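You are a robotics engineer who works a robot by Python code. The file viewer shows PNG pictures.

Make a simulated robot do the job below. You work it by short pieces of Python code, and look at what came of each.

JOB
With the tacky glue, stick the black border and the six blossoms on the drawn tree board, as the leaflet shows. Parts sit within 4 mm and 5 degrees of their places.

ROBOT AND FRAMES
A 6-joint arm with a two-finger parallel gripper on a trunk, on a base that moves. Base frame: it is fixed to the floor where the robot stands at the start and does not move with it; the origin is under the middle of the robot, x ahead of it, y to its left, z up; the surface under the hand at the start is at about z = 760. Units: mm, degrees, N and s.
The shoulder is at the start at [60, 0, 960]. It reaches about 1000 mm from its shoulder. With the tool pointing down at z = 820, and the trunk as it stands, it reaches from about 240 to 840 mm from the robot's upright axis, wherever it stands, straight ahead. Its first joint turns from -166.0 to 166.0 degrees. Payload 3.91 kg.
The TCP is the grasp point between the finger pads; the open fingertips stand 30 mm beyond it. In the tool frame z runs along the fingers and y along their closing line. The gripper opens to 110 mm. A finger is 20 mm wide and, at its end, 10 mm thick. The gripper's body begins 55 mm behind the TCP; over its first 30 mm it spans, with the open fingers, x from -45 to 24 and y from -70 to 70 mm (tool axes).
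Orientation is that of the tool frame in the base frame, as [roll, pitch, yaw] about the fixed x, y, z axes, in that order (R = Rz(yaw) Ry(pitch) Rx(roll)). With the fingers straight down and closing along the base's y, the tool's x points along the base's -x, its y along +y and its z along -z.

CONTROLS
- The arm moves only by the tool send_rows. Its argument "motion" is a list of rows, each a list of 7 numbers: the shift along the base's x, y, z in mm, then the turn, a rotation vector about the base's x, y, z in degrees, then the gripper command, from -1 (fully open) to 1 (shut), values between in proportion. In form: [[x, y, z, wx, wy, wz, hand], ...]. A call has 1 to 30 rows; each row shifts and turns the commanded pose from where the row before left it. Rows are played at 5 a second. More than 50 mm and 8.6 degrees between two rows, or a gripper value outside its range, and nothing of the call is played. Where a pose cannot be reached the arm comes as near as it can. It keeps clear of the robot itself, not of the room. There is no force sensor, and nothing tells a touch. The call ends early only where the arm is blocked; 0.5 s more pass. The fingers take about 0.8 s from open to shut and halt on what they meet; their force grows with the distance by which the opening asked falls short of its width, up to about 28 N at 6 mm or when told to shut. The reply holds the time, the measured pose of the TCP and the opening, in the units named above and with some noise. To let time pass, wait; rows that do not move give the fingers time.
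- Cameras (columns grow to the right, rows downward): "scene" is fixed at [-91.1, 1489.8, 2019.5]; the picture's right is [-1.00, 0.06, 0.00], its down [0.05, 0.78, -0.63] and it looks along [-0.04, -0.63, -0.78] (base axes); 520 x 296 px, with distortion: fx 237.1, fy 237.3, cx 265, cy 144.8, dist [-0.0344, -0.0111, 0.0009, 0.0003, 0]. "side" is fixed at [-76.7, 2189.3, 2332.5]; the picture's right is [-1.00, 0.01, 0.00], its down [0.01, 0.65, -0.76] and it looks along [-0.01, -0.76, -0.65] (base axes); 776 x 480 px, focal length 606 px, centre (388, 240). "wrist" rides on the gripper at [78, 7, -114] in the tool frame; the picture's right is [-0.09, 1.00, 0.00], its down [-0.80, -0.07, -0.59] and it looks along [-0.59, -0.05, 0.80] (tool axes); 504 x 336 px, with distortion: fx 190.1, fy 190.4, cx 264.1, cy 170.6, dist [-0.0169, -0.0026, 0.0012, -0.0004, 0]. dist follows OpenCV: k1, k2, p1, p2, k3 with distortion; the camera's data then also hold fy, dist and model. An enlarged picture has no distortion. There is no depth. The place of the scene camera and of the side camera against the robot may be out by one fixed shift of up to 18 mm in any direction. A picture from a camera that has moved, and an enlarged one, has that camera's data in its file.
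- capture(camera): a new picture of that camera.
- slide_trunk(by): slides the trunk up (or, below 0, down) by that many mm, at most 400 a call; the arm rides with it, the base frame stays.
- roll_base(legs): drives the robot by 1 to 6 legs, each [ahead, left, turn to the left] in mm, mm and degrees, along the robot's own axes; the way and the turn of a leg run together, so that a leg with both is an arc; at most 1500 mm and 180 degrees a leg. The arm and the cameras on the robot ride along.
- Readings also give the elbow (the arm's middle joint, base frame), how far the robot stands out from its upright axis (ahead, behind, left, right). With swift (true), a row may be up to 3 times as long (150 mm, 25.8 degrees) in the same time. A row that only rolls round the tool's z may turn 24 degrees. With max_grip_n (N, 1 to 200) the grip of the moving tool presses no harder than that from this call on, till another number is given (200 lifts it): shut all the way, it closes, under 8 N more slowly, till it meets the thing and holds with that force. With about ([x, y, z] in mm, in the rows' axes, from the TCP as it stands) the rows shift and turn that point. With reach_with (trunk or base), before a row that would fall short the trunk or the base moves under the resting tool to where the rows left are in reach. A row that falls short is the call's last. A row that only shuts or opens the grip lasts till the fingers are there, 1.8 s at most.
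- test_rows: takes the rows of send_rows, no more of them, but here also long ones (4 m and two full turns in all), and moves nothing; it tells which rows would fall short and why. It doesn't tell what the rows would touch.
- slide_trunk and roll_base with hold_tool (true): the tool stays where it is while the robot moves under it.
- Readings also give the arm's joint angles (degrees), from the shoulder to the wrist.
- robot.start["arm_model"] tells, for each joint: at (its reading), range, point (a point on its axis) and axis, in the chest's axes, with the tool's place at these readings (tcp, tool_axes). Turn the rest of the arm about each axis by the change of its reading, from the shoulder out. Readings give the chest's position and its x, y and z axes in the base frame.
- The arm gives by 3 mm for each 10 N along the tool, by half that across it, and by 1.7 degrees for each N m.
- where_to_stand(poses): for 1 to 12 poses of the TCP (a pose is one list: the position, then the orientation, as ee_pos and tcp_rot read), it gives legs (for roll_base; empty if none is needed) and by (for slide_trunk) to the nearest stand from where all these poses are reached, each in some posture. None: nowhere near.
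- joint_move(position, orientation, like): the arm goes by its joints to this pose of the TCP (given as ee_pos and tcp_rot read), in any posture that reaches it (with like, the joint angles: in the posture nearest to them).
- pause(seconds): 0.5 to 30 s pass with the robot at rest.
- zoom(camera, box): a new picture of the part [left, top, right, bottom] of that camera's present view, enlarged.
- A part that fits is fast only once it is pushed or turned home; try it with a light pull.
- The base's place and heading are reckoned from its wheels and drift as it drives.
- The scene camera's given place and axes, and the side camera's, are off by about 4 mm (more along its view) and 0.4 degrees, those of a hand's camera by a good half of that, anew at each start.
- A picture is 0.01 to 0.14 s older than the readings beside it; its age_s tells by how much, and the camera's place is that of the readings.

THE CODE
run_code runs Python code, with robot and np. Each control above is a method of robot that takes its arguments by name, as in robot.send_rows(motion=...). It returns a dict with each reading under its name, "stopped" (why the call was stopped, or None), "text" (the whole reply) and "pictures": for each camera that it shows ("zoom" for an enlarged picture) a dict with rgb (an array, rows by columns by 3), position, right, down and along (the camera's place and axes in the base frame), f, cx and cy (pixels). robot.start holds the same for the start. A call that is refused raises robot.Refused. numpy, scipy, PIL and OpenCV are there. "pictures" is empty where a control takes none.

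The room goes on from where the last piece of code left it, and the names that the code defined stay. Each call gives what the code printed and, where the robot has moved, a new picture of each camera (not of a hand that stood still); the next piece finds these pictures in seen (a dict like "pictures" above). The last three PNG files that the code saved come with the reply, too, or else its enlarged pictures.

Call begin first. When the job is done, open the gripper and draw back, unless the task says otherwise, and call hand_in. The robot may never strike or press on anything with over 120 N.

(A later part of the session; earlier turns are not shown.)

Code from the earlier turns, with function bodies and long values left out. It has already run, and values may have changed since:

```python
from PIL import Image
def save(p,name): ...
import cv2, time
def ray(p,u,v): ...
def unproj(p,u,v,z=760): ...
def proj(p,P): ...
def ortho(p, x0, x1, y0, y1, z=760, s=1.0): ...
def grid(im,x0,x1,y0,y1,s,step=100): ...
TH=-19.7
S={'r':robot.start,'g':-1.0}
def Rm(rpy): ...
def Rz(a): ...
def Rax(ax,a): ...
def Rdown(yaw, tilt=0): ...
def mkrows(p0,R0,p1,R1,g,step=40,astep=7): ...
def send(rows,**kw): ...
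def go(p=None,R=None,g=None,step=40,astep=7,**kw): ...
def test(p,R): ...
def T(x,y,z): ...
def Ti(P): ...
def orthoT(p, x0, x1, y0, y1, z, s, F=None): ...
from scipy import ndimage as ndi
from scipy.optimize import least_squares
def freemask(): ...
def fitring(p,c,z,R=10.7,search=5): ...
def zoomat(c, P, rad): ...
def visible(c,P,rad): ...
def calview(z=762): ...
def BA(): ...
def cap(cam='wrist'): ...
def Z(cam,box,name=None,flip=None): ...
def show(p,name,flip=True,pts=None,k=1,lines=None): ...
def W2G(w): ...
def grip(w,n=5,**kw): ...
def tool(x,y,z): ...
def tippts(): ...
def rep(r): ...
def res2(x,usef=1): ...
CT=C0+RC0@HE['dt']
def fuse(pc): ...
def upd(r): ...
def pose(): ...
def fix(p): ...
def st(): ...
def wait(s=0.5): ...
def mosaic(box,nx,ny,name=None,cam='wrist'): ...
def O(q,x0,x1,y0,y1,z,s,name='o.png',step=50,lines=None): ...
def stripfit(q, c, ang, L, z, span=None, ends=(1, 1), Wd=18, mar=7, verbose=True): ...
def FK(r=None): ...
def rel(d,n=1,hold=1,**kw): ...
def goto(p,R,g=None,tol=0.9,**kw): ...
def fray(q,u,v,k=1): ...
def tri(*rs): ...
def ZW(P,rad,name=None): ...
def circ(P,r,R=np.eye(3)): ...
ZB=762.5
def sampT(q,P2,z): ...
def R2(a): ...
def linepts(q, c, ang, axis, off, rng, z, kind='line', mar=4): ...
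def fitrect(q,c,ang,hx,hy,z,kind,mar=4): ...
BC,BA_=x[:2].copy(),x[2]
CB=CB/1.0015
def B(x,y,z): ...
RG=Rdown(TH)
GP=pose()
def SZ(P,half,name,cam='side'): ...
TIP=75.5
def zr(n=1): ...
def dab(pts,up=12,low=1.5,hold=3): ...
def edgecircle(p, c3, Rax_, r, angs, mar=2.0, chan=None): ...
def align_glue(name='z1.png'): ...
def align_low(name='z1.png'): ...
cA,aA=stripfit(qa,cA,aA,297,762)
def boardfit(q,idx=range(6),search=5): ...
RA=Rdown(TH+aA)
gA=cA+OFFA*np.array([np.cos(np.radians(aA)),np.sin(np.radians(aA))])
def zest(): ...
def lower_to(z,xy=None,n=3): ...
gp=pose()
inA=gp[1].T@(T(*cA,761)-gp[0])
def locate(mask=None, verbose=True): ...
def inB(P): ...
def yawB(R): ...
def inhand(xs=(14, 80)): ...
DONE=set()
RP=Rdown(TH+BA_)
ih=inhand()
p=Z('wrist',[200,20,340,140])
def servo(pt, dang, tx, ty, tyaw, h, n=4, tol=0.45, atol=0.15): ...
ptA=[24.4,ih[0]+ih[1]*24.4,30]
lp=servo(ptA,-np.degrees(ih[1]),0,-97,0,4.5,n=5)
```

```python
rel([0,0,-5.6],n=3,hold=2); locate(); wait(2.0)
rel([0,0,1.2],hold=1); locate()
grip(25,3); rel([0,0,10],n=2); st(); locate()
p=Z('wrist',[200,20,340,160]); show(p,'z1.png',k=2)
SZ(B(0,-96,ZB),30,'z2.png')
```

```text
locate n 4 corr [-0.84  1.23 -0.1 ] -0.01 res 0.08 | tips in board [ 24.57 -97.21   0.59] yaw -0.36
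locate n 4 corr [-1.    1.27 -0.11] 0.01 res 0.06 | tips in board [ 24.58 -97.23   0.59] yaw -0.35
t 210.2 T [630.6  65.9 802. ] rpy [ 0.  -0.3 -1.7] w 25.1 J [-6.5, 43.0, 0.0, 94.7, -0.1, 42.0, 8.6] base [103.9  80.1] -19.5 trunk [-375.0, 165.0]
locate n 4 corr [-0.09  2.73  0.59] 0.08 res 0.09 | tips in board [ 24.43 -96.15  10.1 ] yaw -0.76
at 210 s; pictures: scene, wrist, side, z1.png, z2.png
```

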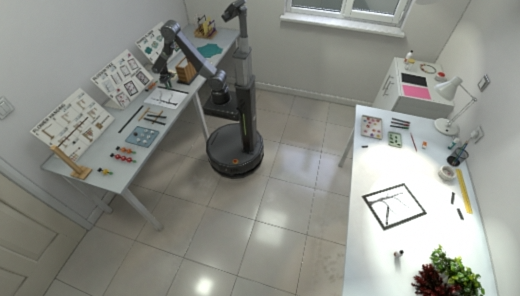

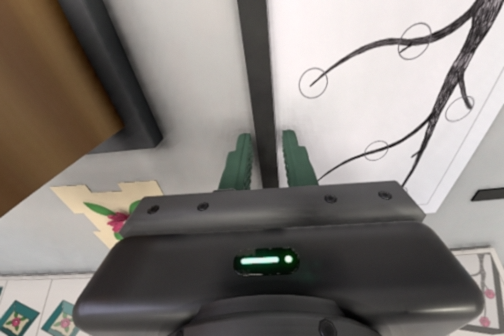

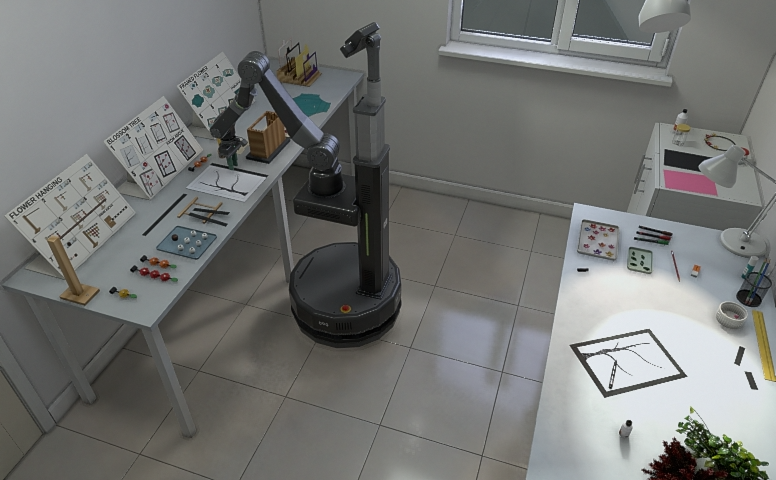

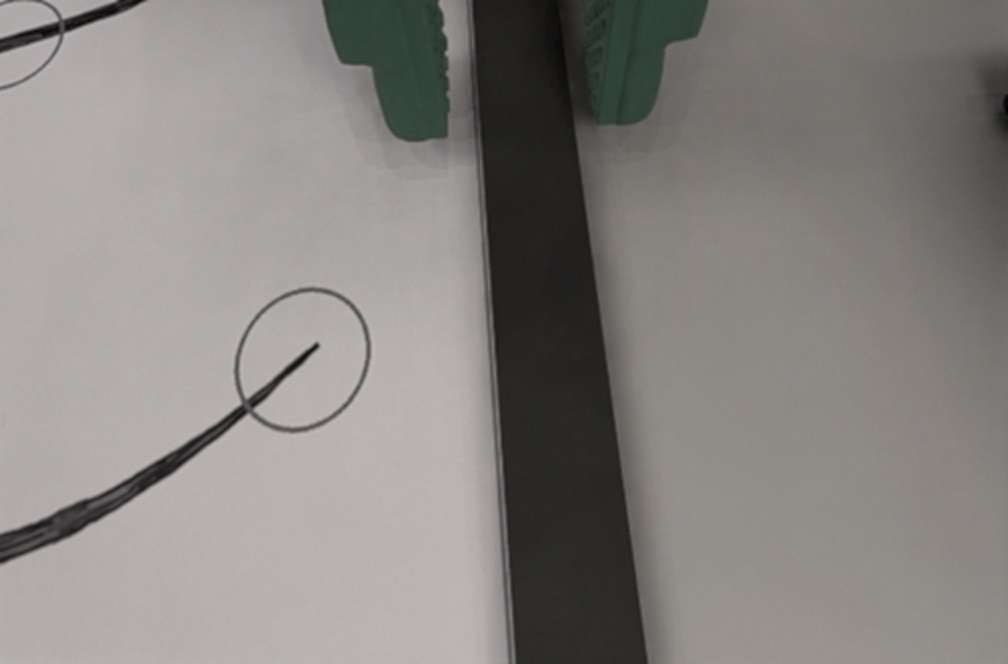

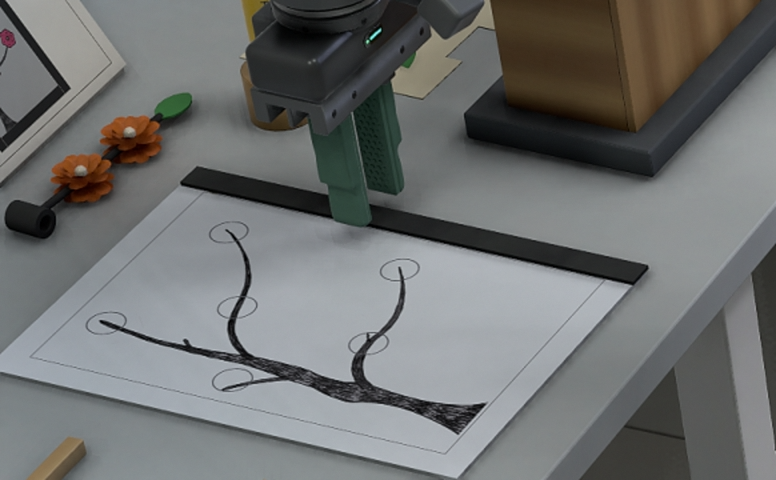

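```python
def press(pts,R,top,depth=2.2,hold=1.5,up=10):
    for (x,y) in pts:
        p0,R0=pose(); send(mkrows(p0,R0,B(x,y,ZB+30+top+up),R,S['g'],step=35)+zr(2))
        dz=ZB+30+top+0.4-depth-zest()
        rel([0,0,dz],n=4,hold=int(hold*5)); zl=zest()-ZB-30
        send([[0,0,-dz/2,0,0,0,S['g']]]*2); print('press',x,y,'tips at',round(zl,1),'t',S['r']['clock'])
grip(0,2)
press([(0,-97),(-95,-97),(95,-97)],RP,2.0)
go(T(650,130,900),RP); goto(T(575,150,995),Rdown(TH),g=-1); st()
qb=mosaic([150,0,360,190],3,4,'z1.png')
def survey(q,strips=()):
    global BC,BA_
    x=boardfit(q,[i for i in range(6) if i not in DONE]); 
    for nm,(cx,cy,an,L) in strips:
        c,a=stripfit(q,x[:2]+R2(x[2])@[cx,cy],x[2]+an,L,ZB+2,verbose=True,mar=5); print('   ',nm,'in board',np.round((c-x[:2])@R2(x[2])/x[3],2),'ang',round(a-x[2]-an,2))
    return x
x=survey(qb,[('right',(0,-96,0,297))])
```

```text
press 0 -97 tips at 3.5 t 216.0
press -95 -97 tips at 2.2 t 220.9
press 95 -97 tips at 3.0 t 225.8
t 229.7 T [575.5 149.7 994.6] rpy [ 0.4 -0.2 -0.2] w 109.6 J [-18.6, 19.8, 0.0, 92.2, 0.4, 67.8, 19.1] base [103.9  80.1] -19.5 trunk [-375.0, 165.0]
board [609.374 162.195  -0.87    1.003] 6 res 0.13
strip c [607.1  65. ] ang -0.95 w 18.4 L 296.9999999999983 n 139 / 139
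    right in board [ -0.8  -96.95] ang -0.08
at 230 s; pictures: scene, wrist, side, z1.png
```

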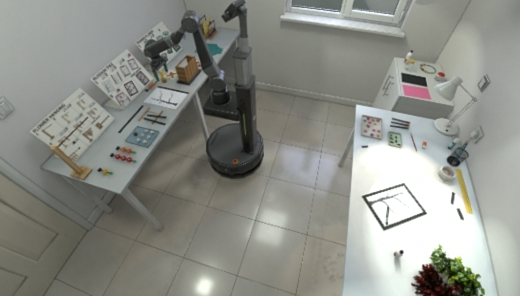

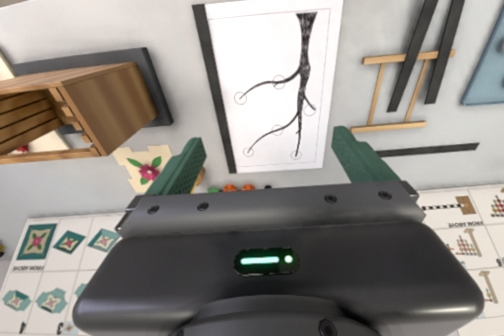

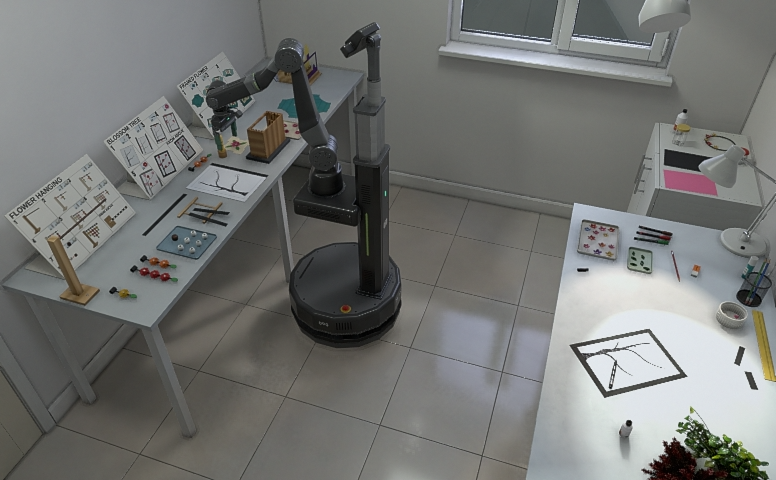

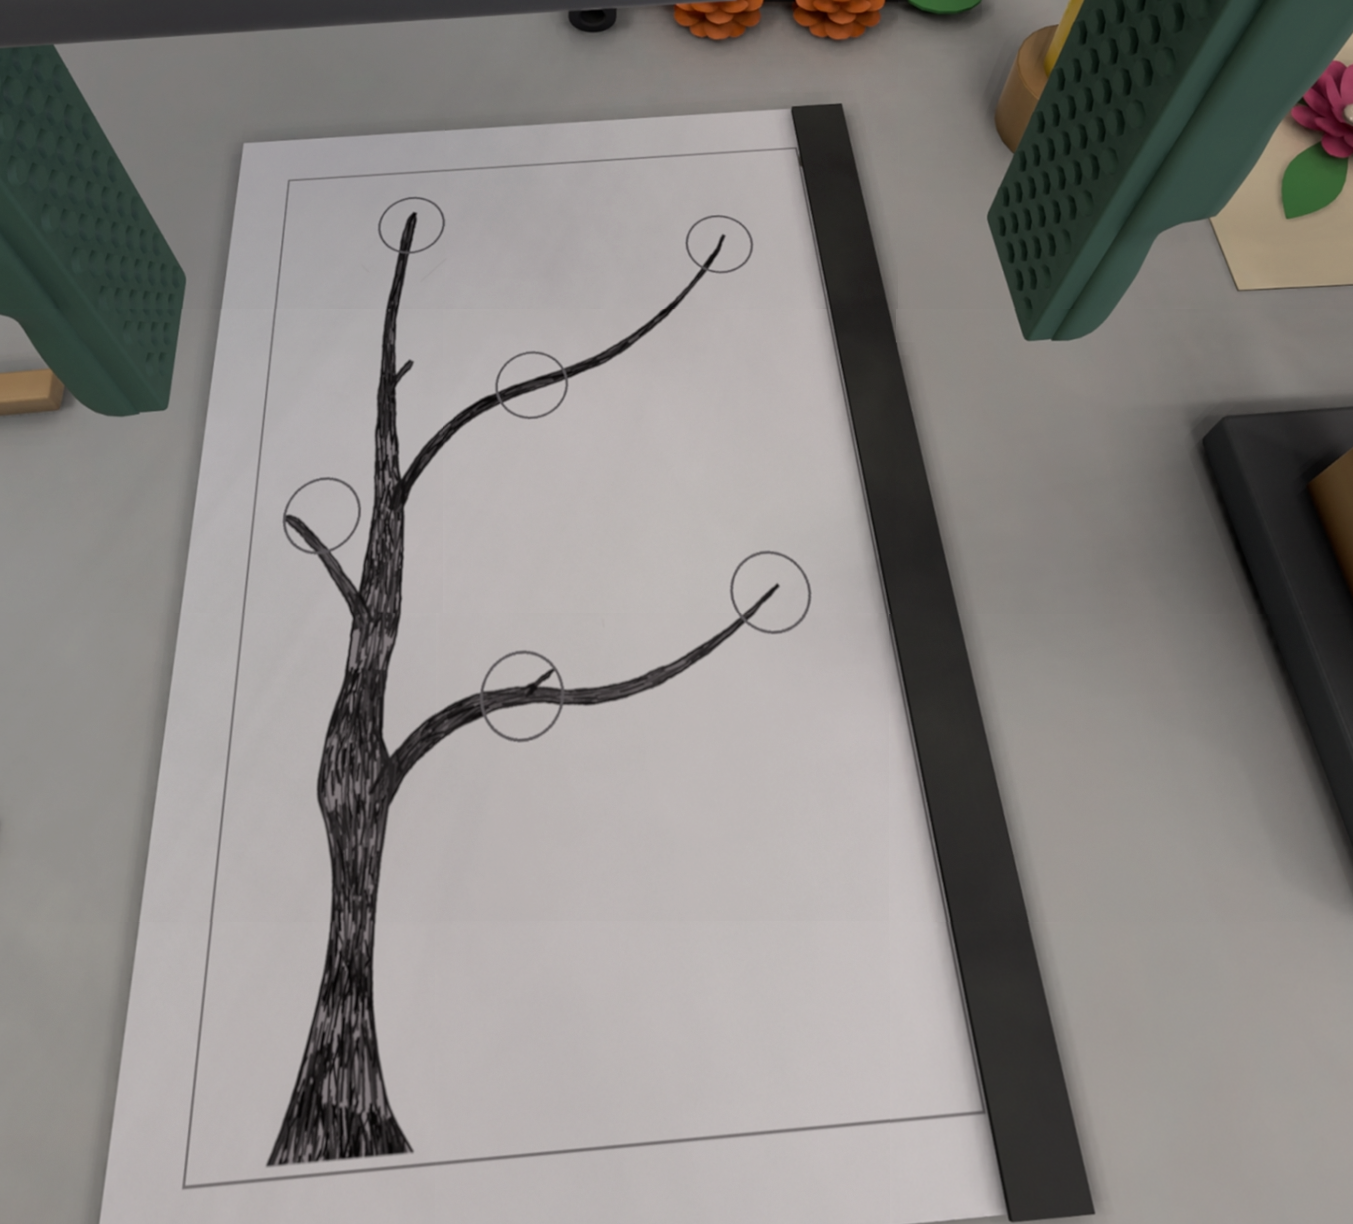

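```python
BC=np.array([608.8,162.9]); BA_=-0.87
GL=np.array([740.6,-20.5])
def get_glue():
    global GP
    p0,_=pose()
    if p0[2]<925: go(np.r_[p0[:2],930],None)
    goto(T(*GL,930),RG,g=W2G(50),tol=1.5)
    go(T(*GL,870),RG,step=25); goto(T(*GL,845),RG,step=15)
    p=Z('wrist',[225,90,305,150]); p0,R0=p['tcp']
    ct,e1=edgecircle(p,T(*GL,792),Rz(TH),11.8,np.arange(95,266,5),chan=[0.5,0.5,-1]); d=ct-(p0+R0@[0,0,53]); print('tube off',np.round(Ti(d),2),round(e1,2))
    if np.linalg.norm(d[:2])>0.7: rel([d[0],d[1],0],hold=2)
    grip(0,3,max_grip_n=6); st(); GP=pose()
    assert 22.5<S['r']['width']<25
    rel([0,0,15],n=3,hold=0); rel([0,0,45],n=3); 
    p=Z('wrist',[225,80,305,140]); p0,R0=p['tcp']
    ct,e1=edgecircle(p,p0+R0@[0,0,53],R0,11.8,np.arange(-85,86,5),chan=[0.5,0.5,-1]); print('tube in tool',np.round(R0.T@(ct-p0),2),round(e1,2)); show(p,'g.png',k=2)
def put_glue():
    p0,_=pose()
    if p0[2]<900: go(np.r_[p0[:2],905],None)
    go(T(*GL,905),RG); wait()
    d=align_glue('g1.png'); assert np.linalg.norm(d[:2])<4
    rel([d[0],d[1],-20],n=2,hold=0); rel([0,0,d[2]+35],n=3); d=align_low(None)
    if np.linalg.norm(d[:2])>0.6: rel([d[0],d[1],0],hold=2); d=align_low(None)
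    assert np.linalg.norm(d[:2])<1.0
    rel([d[0],d[1],845.2-zest()],n=4); d=align_low('g2.png'); st()
    assert abs(d[2])<1.6 and np.linalg.norm(d[:2])<1.2
    grip(45,3,max_grip_n=15); rel([0,0,100],n=4,hold=0)
get_glue()
```

```text
tube off [-1.31  0.64 -0.9 ] 0.04
t 242.3 T [739.2 -20.  845.2] rpy [ 0.   0.  -0.2] w 23.6 J [3.4, 49.5, 0.0, 71.0, 0.0, 59.4, -2.9] base [103.9  80.1] -19.5 trunk [-375.0, 165.0]
tube in tool [-0.27  0.13 53.  ] 0.04
at 244 s; pictures: scene, wrist, side, g.png
```

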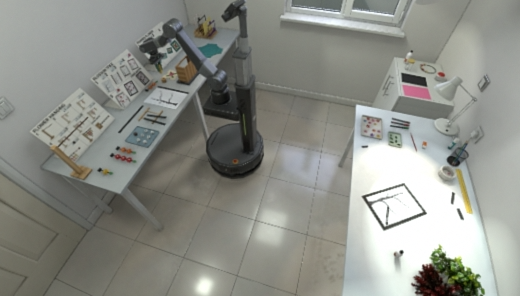

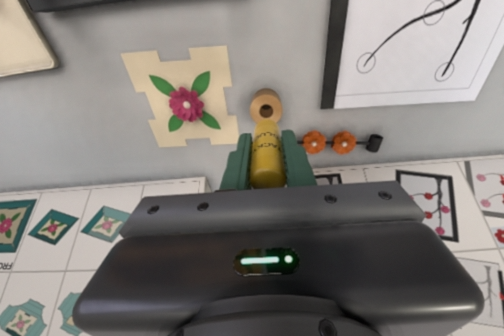

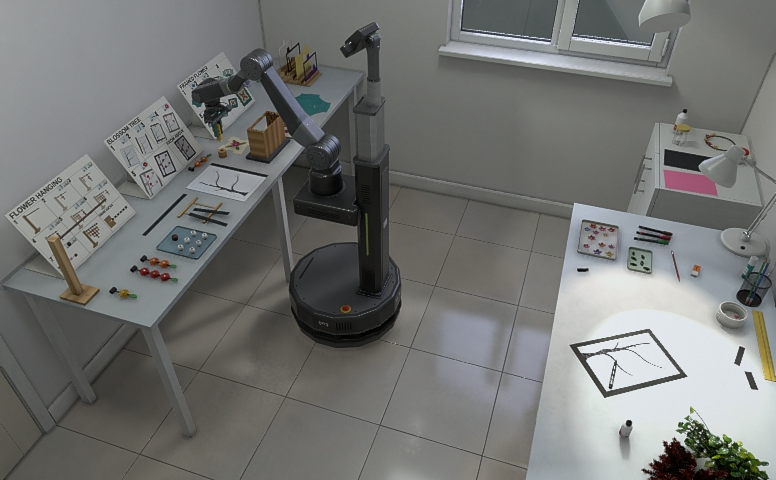

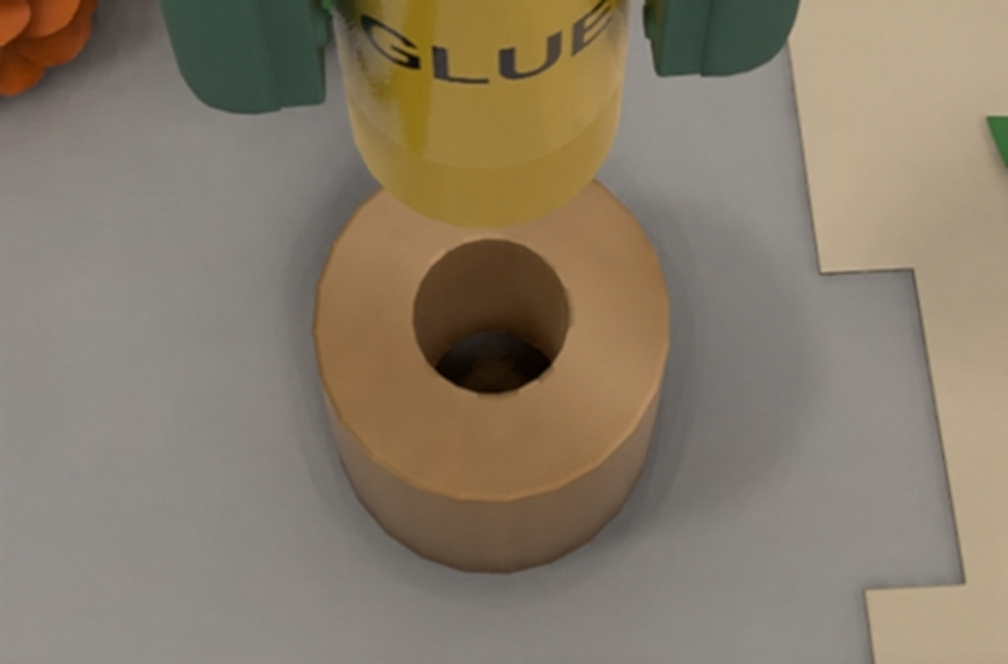

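```python
go(B(60,60,ZB+TIP+50),RG); go(B(-125,96,ZB+TIP+16),RG); wait(); locate()
dab([(-125,96),(-62,96),(0,96),(62,96),(125,96)])
SZ(B(0,60,ZB),34,'z2.png')
put_glue()
```

```text
too few circles 0
dab -125 96 tip height 1.9 t 251.4
dab -62 96 tip height 1.5 t 254.0
dab 0 96 tip height 1.1 t 256.6
dab 62 96 tip height 1.4 t 259.1
dab 125 96 tip height 1.4 t 261.8
tube in tool [-0.31  0.13 53.  ] 0.00652531876921536 hole [740.6 -20.4 792. ] 0.053762464291748024 delta [ -0.34   0.75 -61.61]
low: tube in tool [-0.18  0.13 53.  ] 0.05 holder [740.2 -20.4 792. ] 0.13 delta [  0.19  -0.55 -14.15]
low: tube in tool [-0.3   0.14 53.  ] 0.01 holder [740.6 -20.1 792. ] 0.12 delta [-0.11 -0.22  0.19]
t 269.2 T [740.4 -19.9 844.8] rpy [-0.1  0.   0.2] w 23.6 J [3.3, 49.6, 0.0, 70.9, -0.2, 59.5, -2.9] base [103.9  80.1] -19.5 trunk [-375.0, 165.0]
at 272 s; pictures: scene, wrist, side, z2.png, g1.png, g2.png
```

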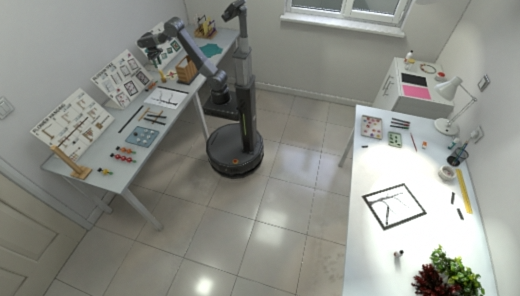

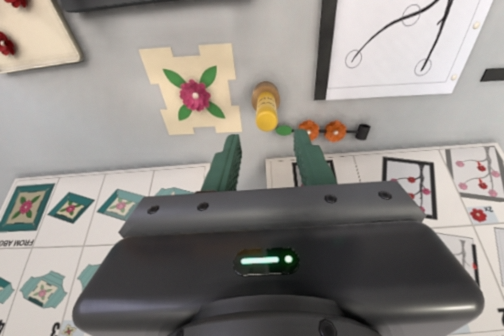

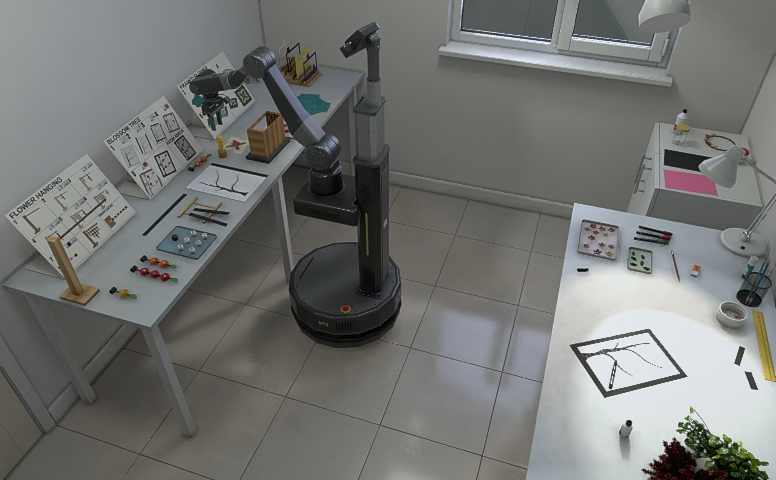

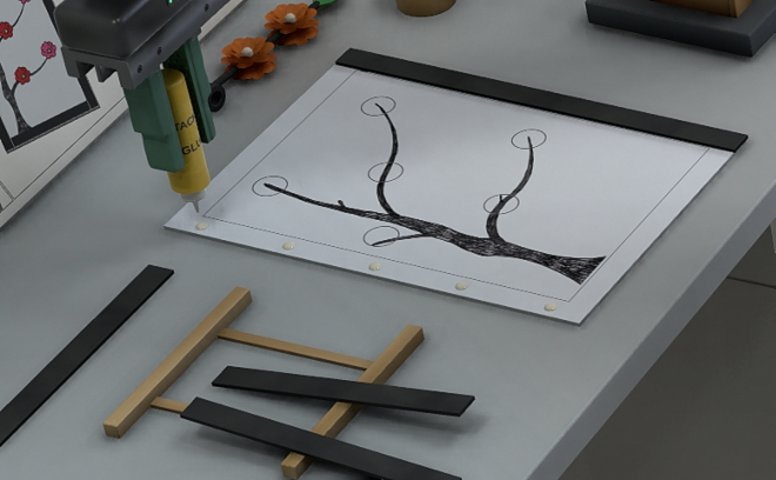

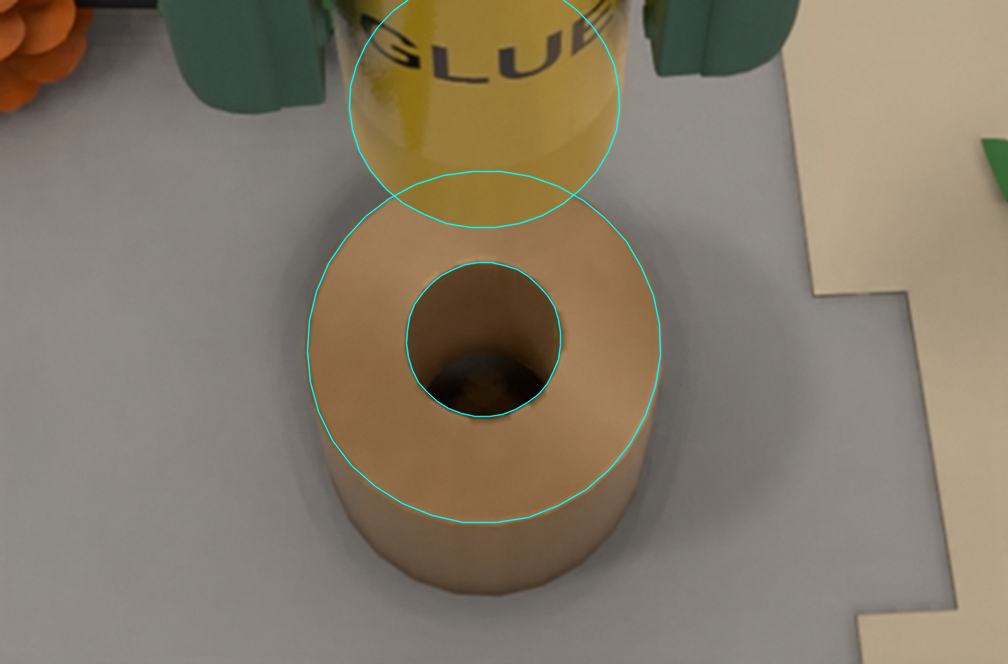

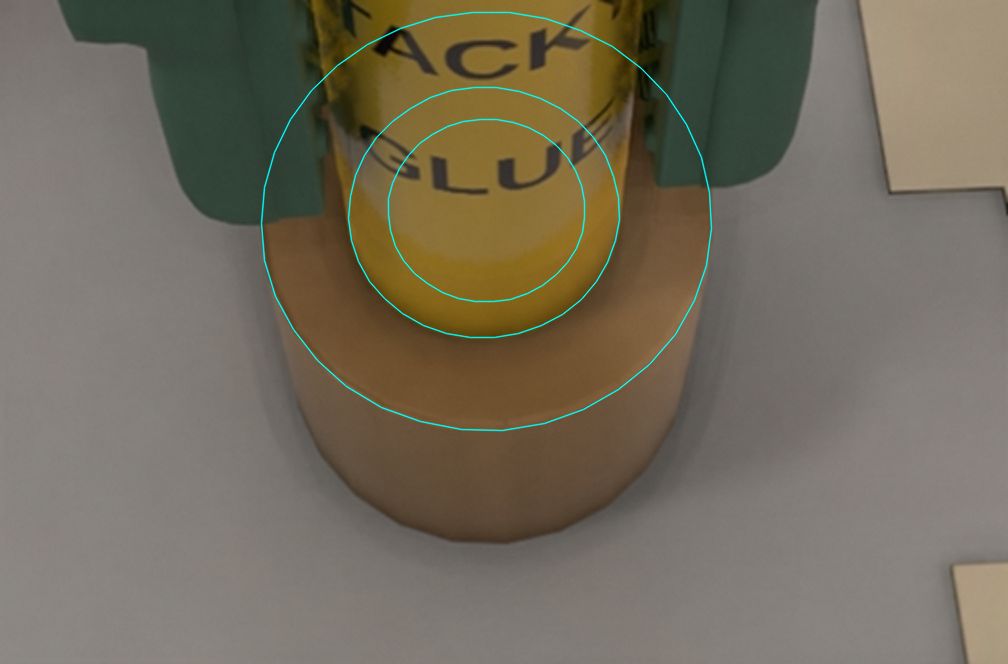

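```python
go(T(735,385,880),Rdown(TH-90),g=W2G(50),step=45,astep=8); wait(); st()
qa=mosaic([215,0,320,190],1,4,'z1.png')
cB,aB=stripfit(qa,(735,450),-90,297,762,span=[(0,138)],ends=(0,1))
RB=Rdown(TH+aB)
go(T(*cB,815),RB,g=W2G(28),step=30); goto(T(*cB,797),RB,step=15); ps_=[pose()[0]]
lower_to(789.4,T(*cB,0)); ps_.append(pose()[0])
grip(0,3,max_grip_n=15); st(); gp=pose(); ps_.append(gp[0])
rel([0,0,12],n=2); ps_.append(pose()[0]); assert 16<S['r']['width']<19
offB=(gp[1].T@(T(*cB,761)-np.mean(ps_,0)))[0]; print('offset',offB)
rel([0,0,50],n=2,hold=0)
RP=Rdown(TH+BA_)
go(B(offB,97,ZB+80),RP,step=25,astep=6); goto(B(offB,97,ZB+39),RP,step=20); st()
lp=locate(); ih=inhand()
```

```text
t 275.7 T [735.4 385.5 880.3] rpy [ -0.1  -0.4 -89.9] w 49.5 J [-33.8, 54.8, 0.0, 53.8, -0.3, 71.6, 124.3] base [103.9  80.1] -19.5 trunk [-375.0, 165.0]
strip c [734.6 451.6] ang -89.58 w 18.0 L None n 69 / 69
t 281.7 T [734.4 451.7 790.4] rpy [ -0.2  -0.2 -89.3] w 17.3 J [-38.4, 65.4, 0.0, 47.8, 0.1, 66.9, 128.1] base [103.9  80.1] -19.5 trunk [-375.0, 165.0]
offset -0.27830677831593814
t 289.4 T [610.8 260.5 803.4] rpy [ 0.1 -0.2 -0.6] w 17.3 J [-29.8, 44.3, 0.0, 91.7, -0.1, 43.8, 30.9] base [103.9  80.1] -19.5 trunk [-375.0, 165.0]
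locate n 2 corr [-0.15 -0.17 -0.04] -0.05 res 0.02 | tips in board [ 0.45 97.43 10.85] yaw 0.27
in hand: y0 0.05 angle 0.23 width [18.28 18.23] 32
at 289 s; pictures: scene, wrist, side, z1.png
```

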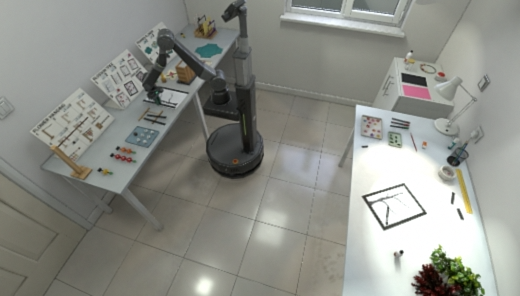

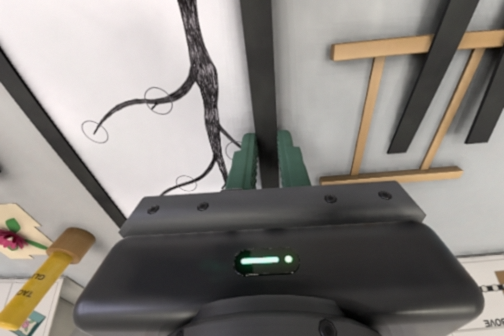

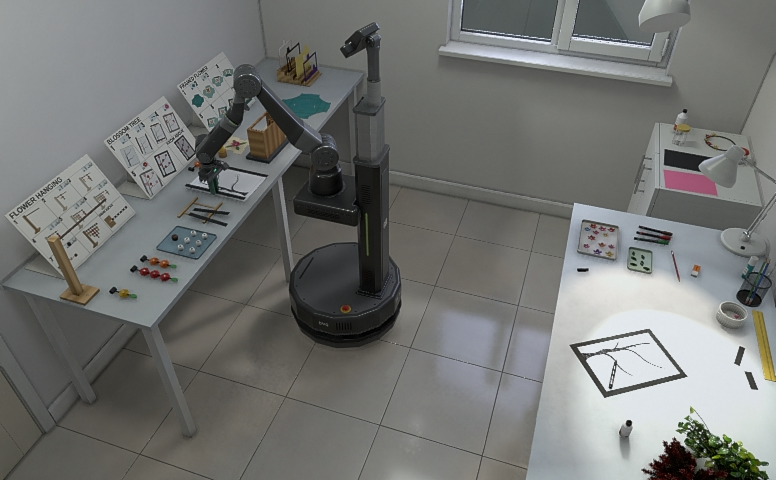

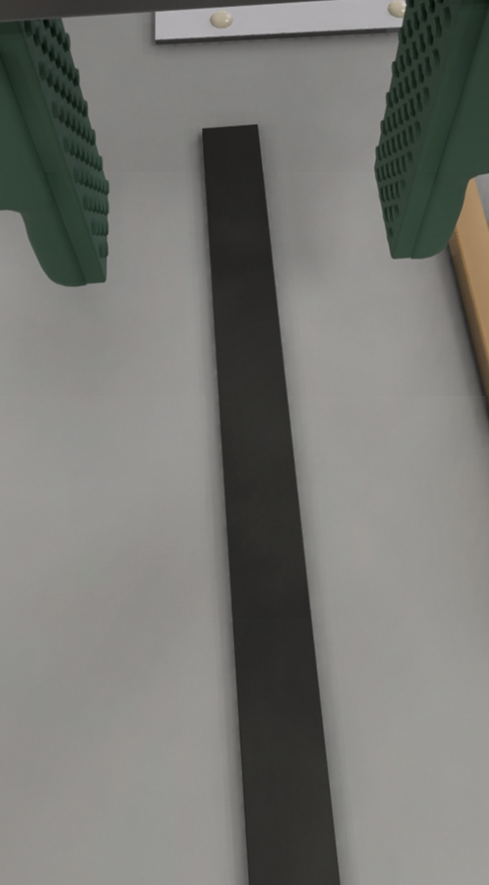

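```python
ptB=[offB,ih[0],30]
lp=servo(ptB,-np.degrees(ih[1]),0,97,0,4.5,n=5)
h=inB(lp[0]+lp[1]@ptB)[2]
rel([0,0,-(h+1.0)],n=3,hold=2); locate(); wait(2.0)
rel([0,0,1.8],hold=1); locate()
grip(25,3); rel([0,0,10],n=2); locate()
p=Z('wrist',[200,20,340,160]); show(p,'z1.png',k=2)
SZ(B(0,96,ZB),30,'z2.png')
```

```text
servo: part at [ 0.74 97.47 10.84] yaw err -0.04 t 289.4
  servo: part at [ 0.03 97.3   3.9 ] yaw err -0.03 t 290.1
locate n 2 corr [-0.28  0.33  0.09] -0.05 res 0.02 | tips in board [-0.36 97.43  1.51] yaw 0.23
locate n 2 corr [-0.29  0.34  0.07] -0.06 res 0.02 | tips in board [-0.36 97.45  1.5 ] yaw 0.22
locate n 2 corr [0.18 0.38 0.  ] -0.05 res 0.03 | tips in board [-0.49 97.21 11.16] yaw 0.19
at 297 s; pictures: scene, wrist, side, z1.png, z2.png
```

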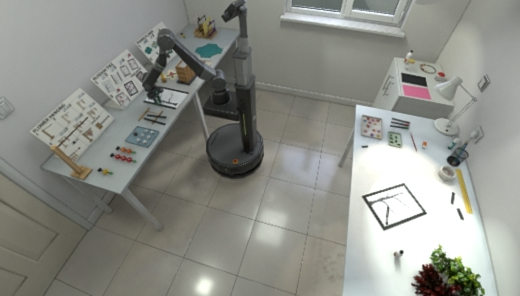

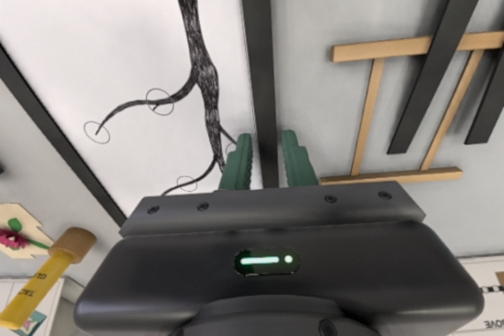

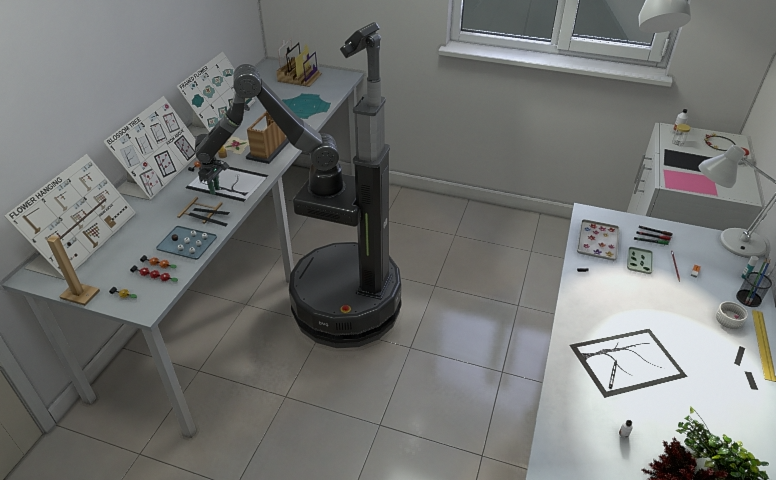

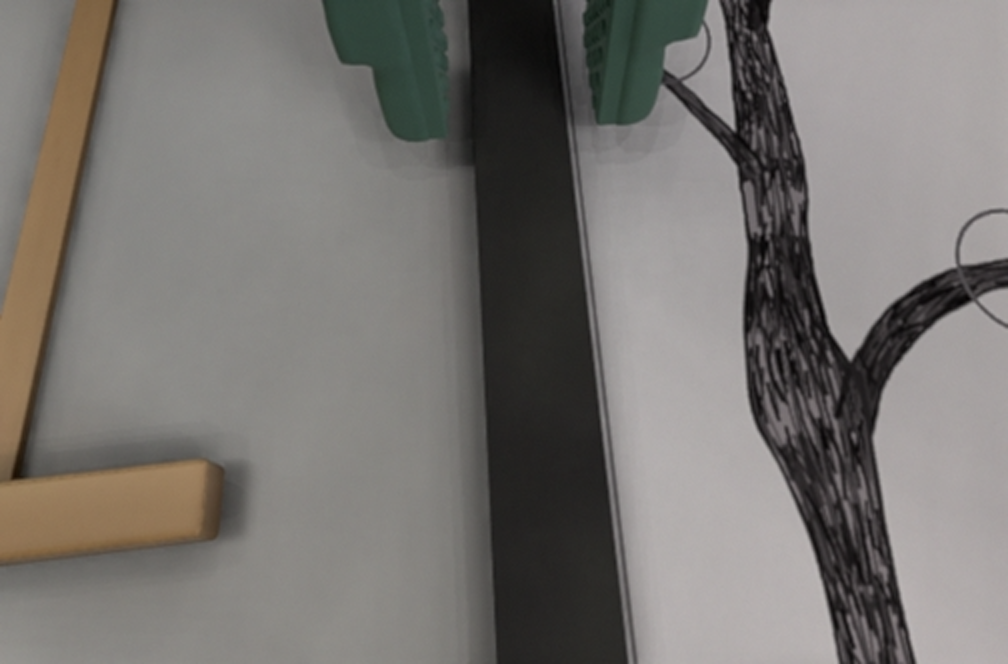

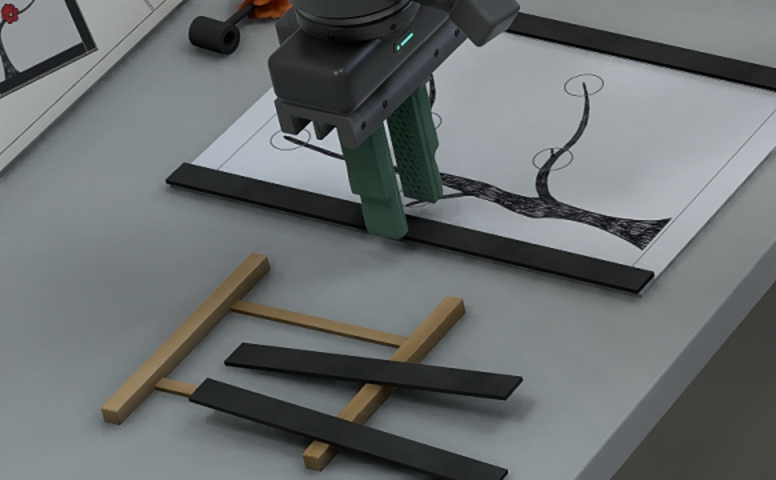

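```python
grip(0,2)
press([(0,97),(-95,97),(95,97)],RP,2.4)
go(T(650,200,900),RP); goto(T(570,165,995),Rdown(TH),g=-1); st()
qb=mosaic([150,0,380,190],3,4,'z1.png')
x=survey(qb,[('right',(0,-96,0,297)),('left',(0,96,0,297))])
```

```text
press 0 97 tips at 4.0 t 302.3
press -95 97 tips at 3.6 t 306.5
press 95 97 tips at 3.8 t 311.4
t 316.2 T [570.3 164.6 993.9] rpy [ 0.3 -0.1  0.2] w 109.9 J [-20.9, 19.5, 0.0, 92.6, 0.1, 67.6, 21.0] base [103.9  80.1] -19.5 trunk [-375.0, 165.0]
board [608.73  163.006  -0.972   1.001] 6 res 0.11
strip c [606.3  66. ] ang -0.97 w 18.4 L 296.19999999999834 n 139 / 139
    right in board [ -0.8  -96.95] ang -0.0
strip c [616.8 260.9] ang -0.91 w 18.6 L 287.39999999999884 n 139 / 139
    left in board [ 6.4  97.97] ang 0.07
at 316 s; pictures: scene, wrist, side, z1.png
```

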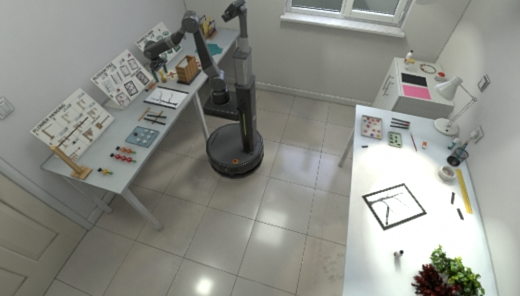

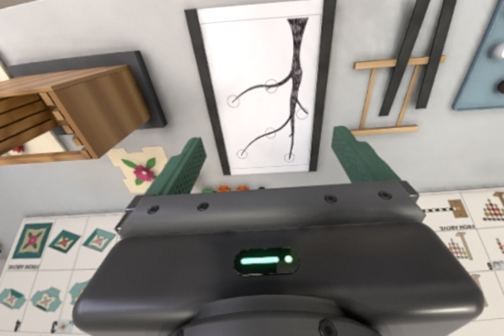

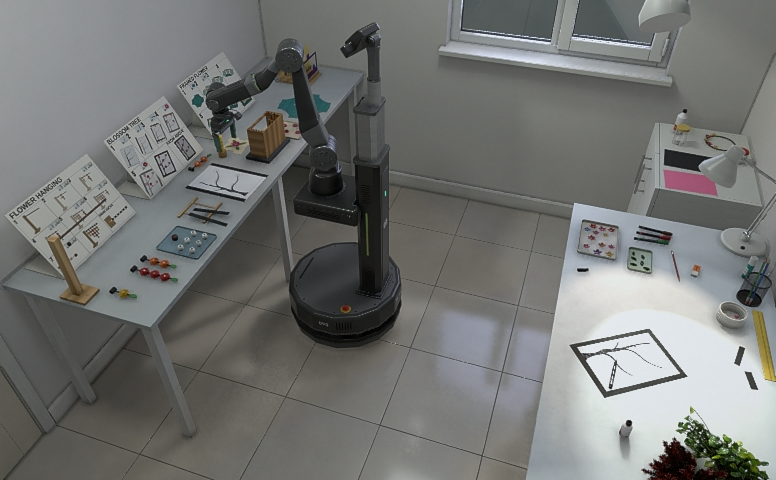

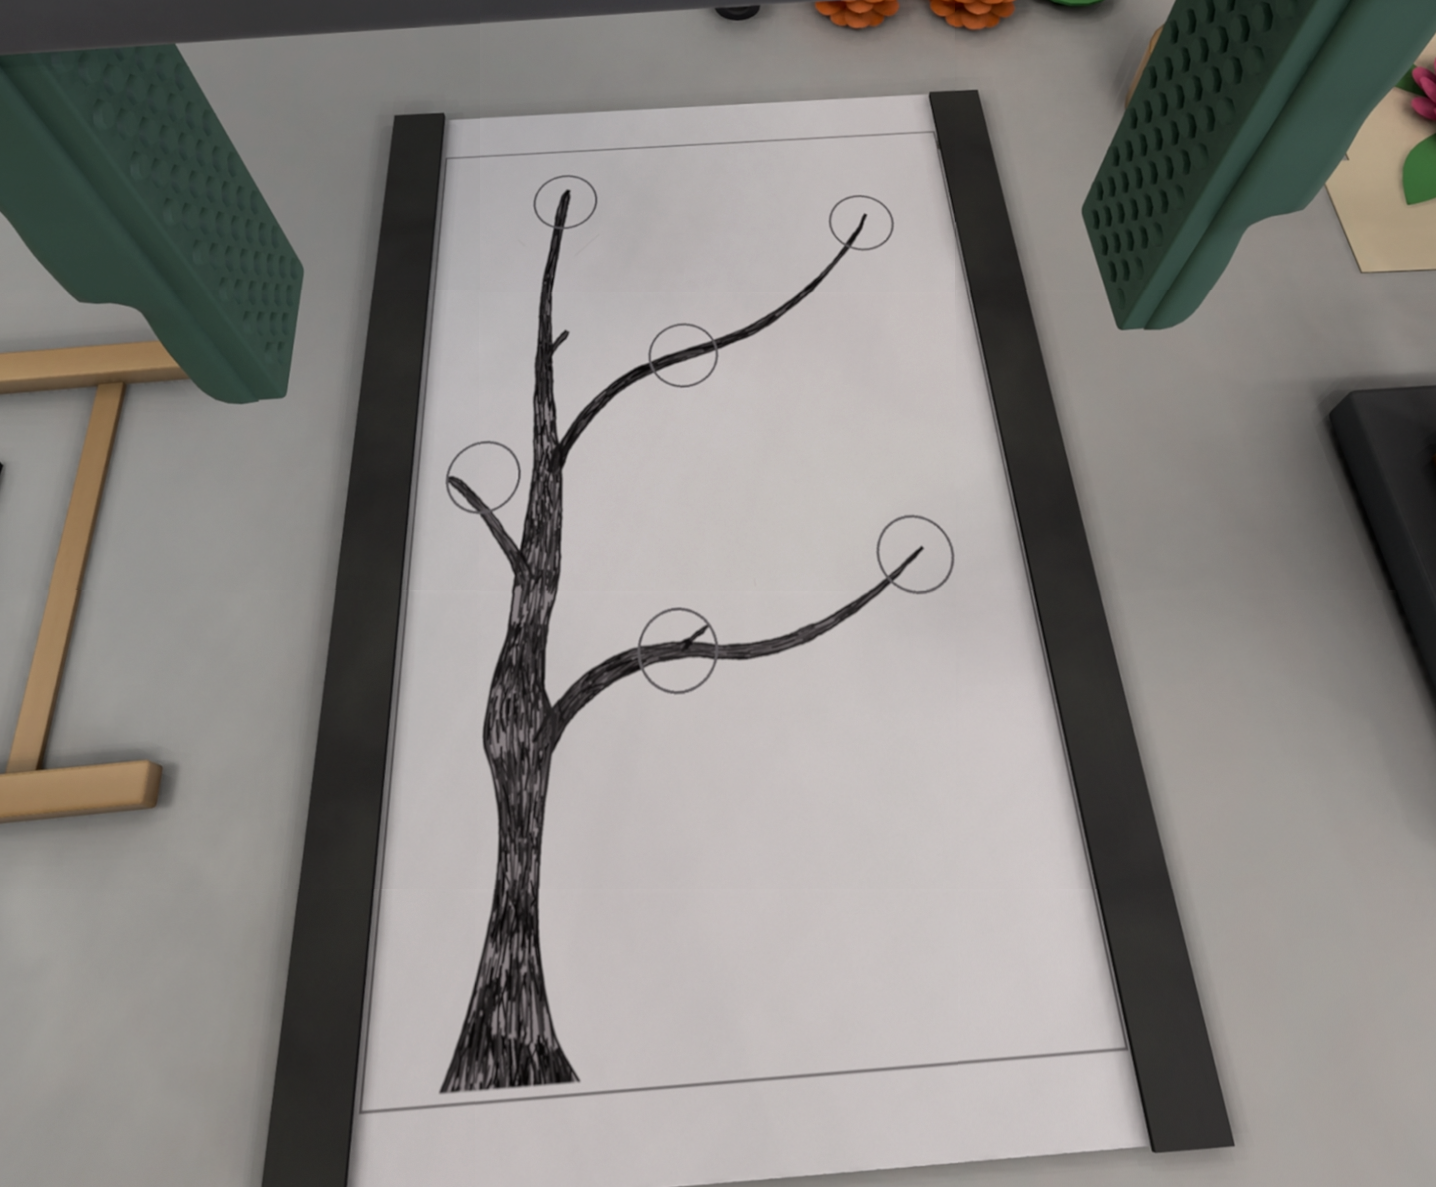

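```python
BC=np.array([608.8,163.0]); BA_=-0.93; RP=Rdown(TH+BA_)
go(B(20,-97,ZB+80),RP,g=W2G(26)); goto(B(20,-97,ZB+36),RP,step=20)
lp=servo([0,0,30],0,20,-97,0,3.5,n=3,atol=0.2)
h=inB(lp[0]+lp[1]@[0,0,30])[2]; rel([0,0,1.1-h],n=2,hold=2); locate()
grip(0,3,max_grip_n=8); print(S['r']['width']); locate()
i0=Z('wrist',[200,20,340,160])
rel(T(2.5,0,0),n=3,hold=2); locate(); st()
i1=Z('wrist',[200,20,340,160])
Image.fromarray(np.hstack([i0['rgb'][::-1,::-1],i1['rgb'][::-1,::-1]])).save('z1.png')
```

```text
servo: part at [ 20.49 -95.87   5.97] yaw err -0.18 t 321.0
  servo: part at [ 20.56 -97.2    2.9 ] yaw err -0.18 t 321.6
  servo: part at [ 19.84 -96.91   3.88] yaw err 0.31 t 322.5
locate n 4 corr [1.53 1.48 0.4 ] -0.09 res 0.1 | tips in board [ 19.55 -97.06   0.85] yaw -0.32
17.5
locate n 4 corr [-0.15  1.73  0.2 ] -0.06 res 0.07 | tips in board [ 20.17 -97.24   0.8 ] yaw -0.3
locate n 4 corr [-2.04  0.61  0.11] -0.09 res 0.09 | tips in board [ 20.19 -97.23   0.86] yaw -0.31
t 326.1 T [629.3  64.8 793.2] rpy [ 0.  -0.3 -1.1] w 17.5 J [-6.3, 43.9, 0.0, 95.2, 0.0, 40.6, 7.9] base [103.9  80.1] -19.5 trunk [-375.0, 165.0]
at 326 s; pictures: scene, wrist, side, z1.png
```

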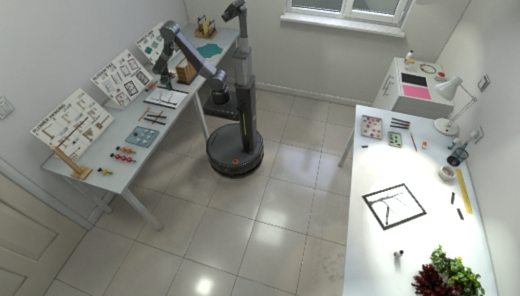

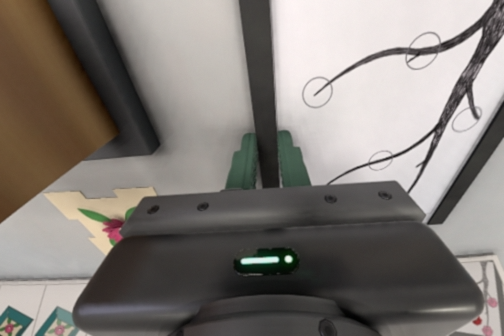

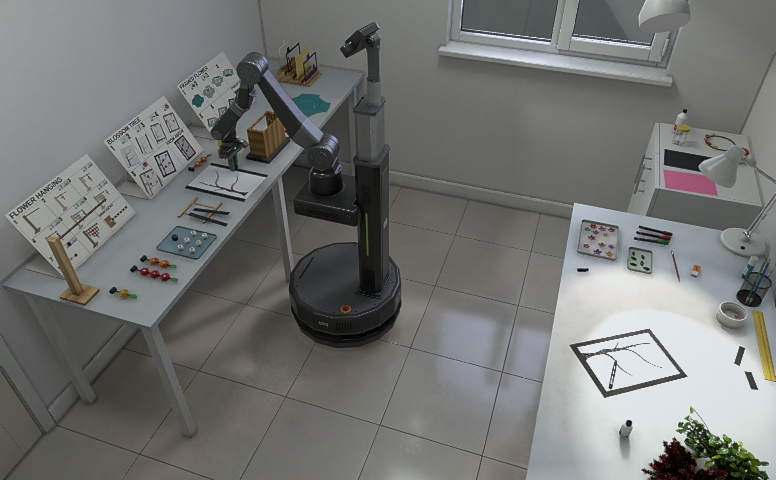

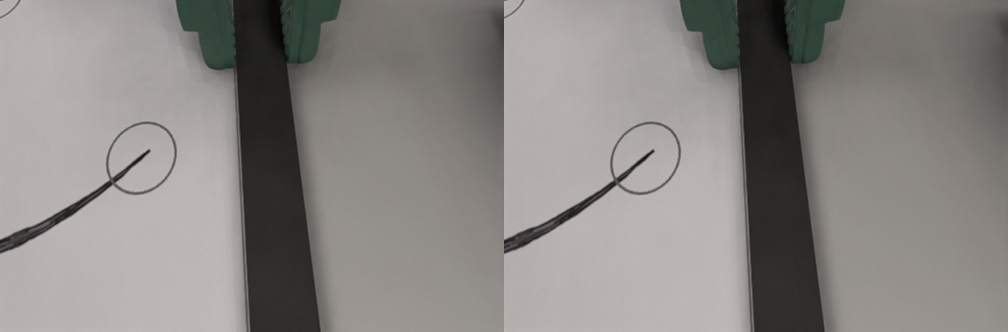

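```python
rel(T(-2.5,0,0),n=3,hold=2); locate(); st()
grip(26,3,max_grip_n=15); rel([0,0,60],n=3)
go(B(-110,60,ZB+90),RP,g=-1); wait(); st()
q=mosaic([130,20,380,170],3,3,'z1.png')
go(B(110,60,ZB+90),RP); wait(); st()
q=mosaic([130,20,380,170],3,3,'z2.png'); x=boardfit(q)
c,a=stripfit(q,x[:2]+R2(x[2])@[0,96],x[2],297,ZB+2.5,span=[(50,138)],ends=(0,1),mar=5); print((c-x[:2])@R2(x[2]))
```

```text
locate n 4 corr [ 0.54  0.64 -0.17] 0.05 res 0.1 | tips in board [ 20.08 -97.28   0.96] yaw -0.24
t 327.2 T [626.6  64.8 793.6] rpy [ 0.  -0.3 -1.2] w 17.5 J [-6.4, 43.7, 0.0, 95.7, 0.0, 40.3, 8.0] base [103.9  80.1] -19.5 trunk [-375.0, 165.0]
t 331.6 T [497.8 225.  852.5] rpy [ 0.  -0.  -0.9] w 109.8 J [-33.9, 28.6, 0.0, 110.2, 0.0, 41.1, 35.1] base [103.9  80.1] -19.5 trunk [-375.0, 165.0]
t 333.7 T [720.9 220.6 851.5] rpy [-0. -0. -1.] w 109.8 J [-20.7, 48.3, 0.0, 72.2, 0.0, 59.4, 22.0] base [103.9  80.1] -19.5 trunk [-375.0, 165.0]
board [608.762 162.22   -1.032   0.999] 3 res 0.06
strip c [611.3 258.1] ang -0.14 w 20.2 L None n 44 / 44
[ 0.8        95.88160816]
at 334 s; pictures: scene, wrist, side, z1.png, z2.png
```

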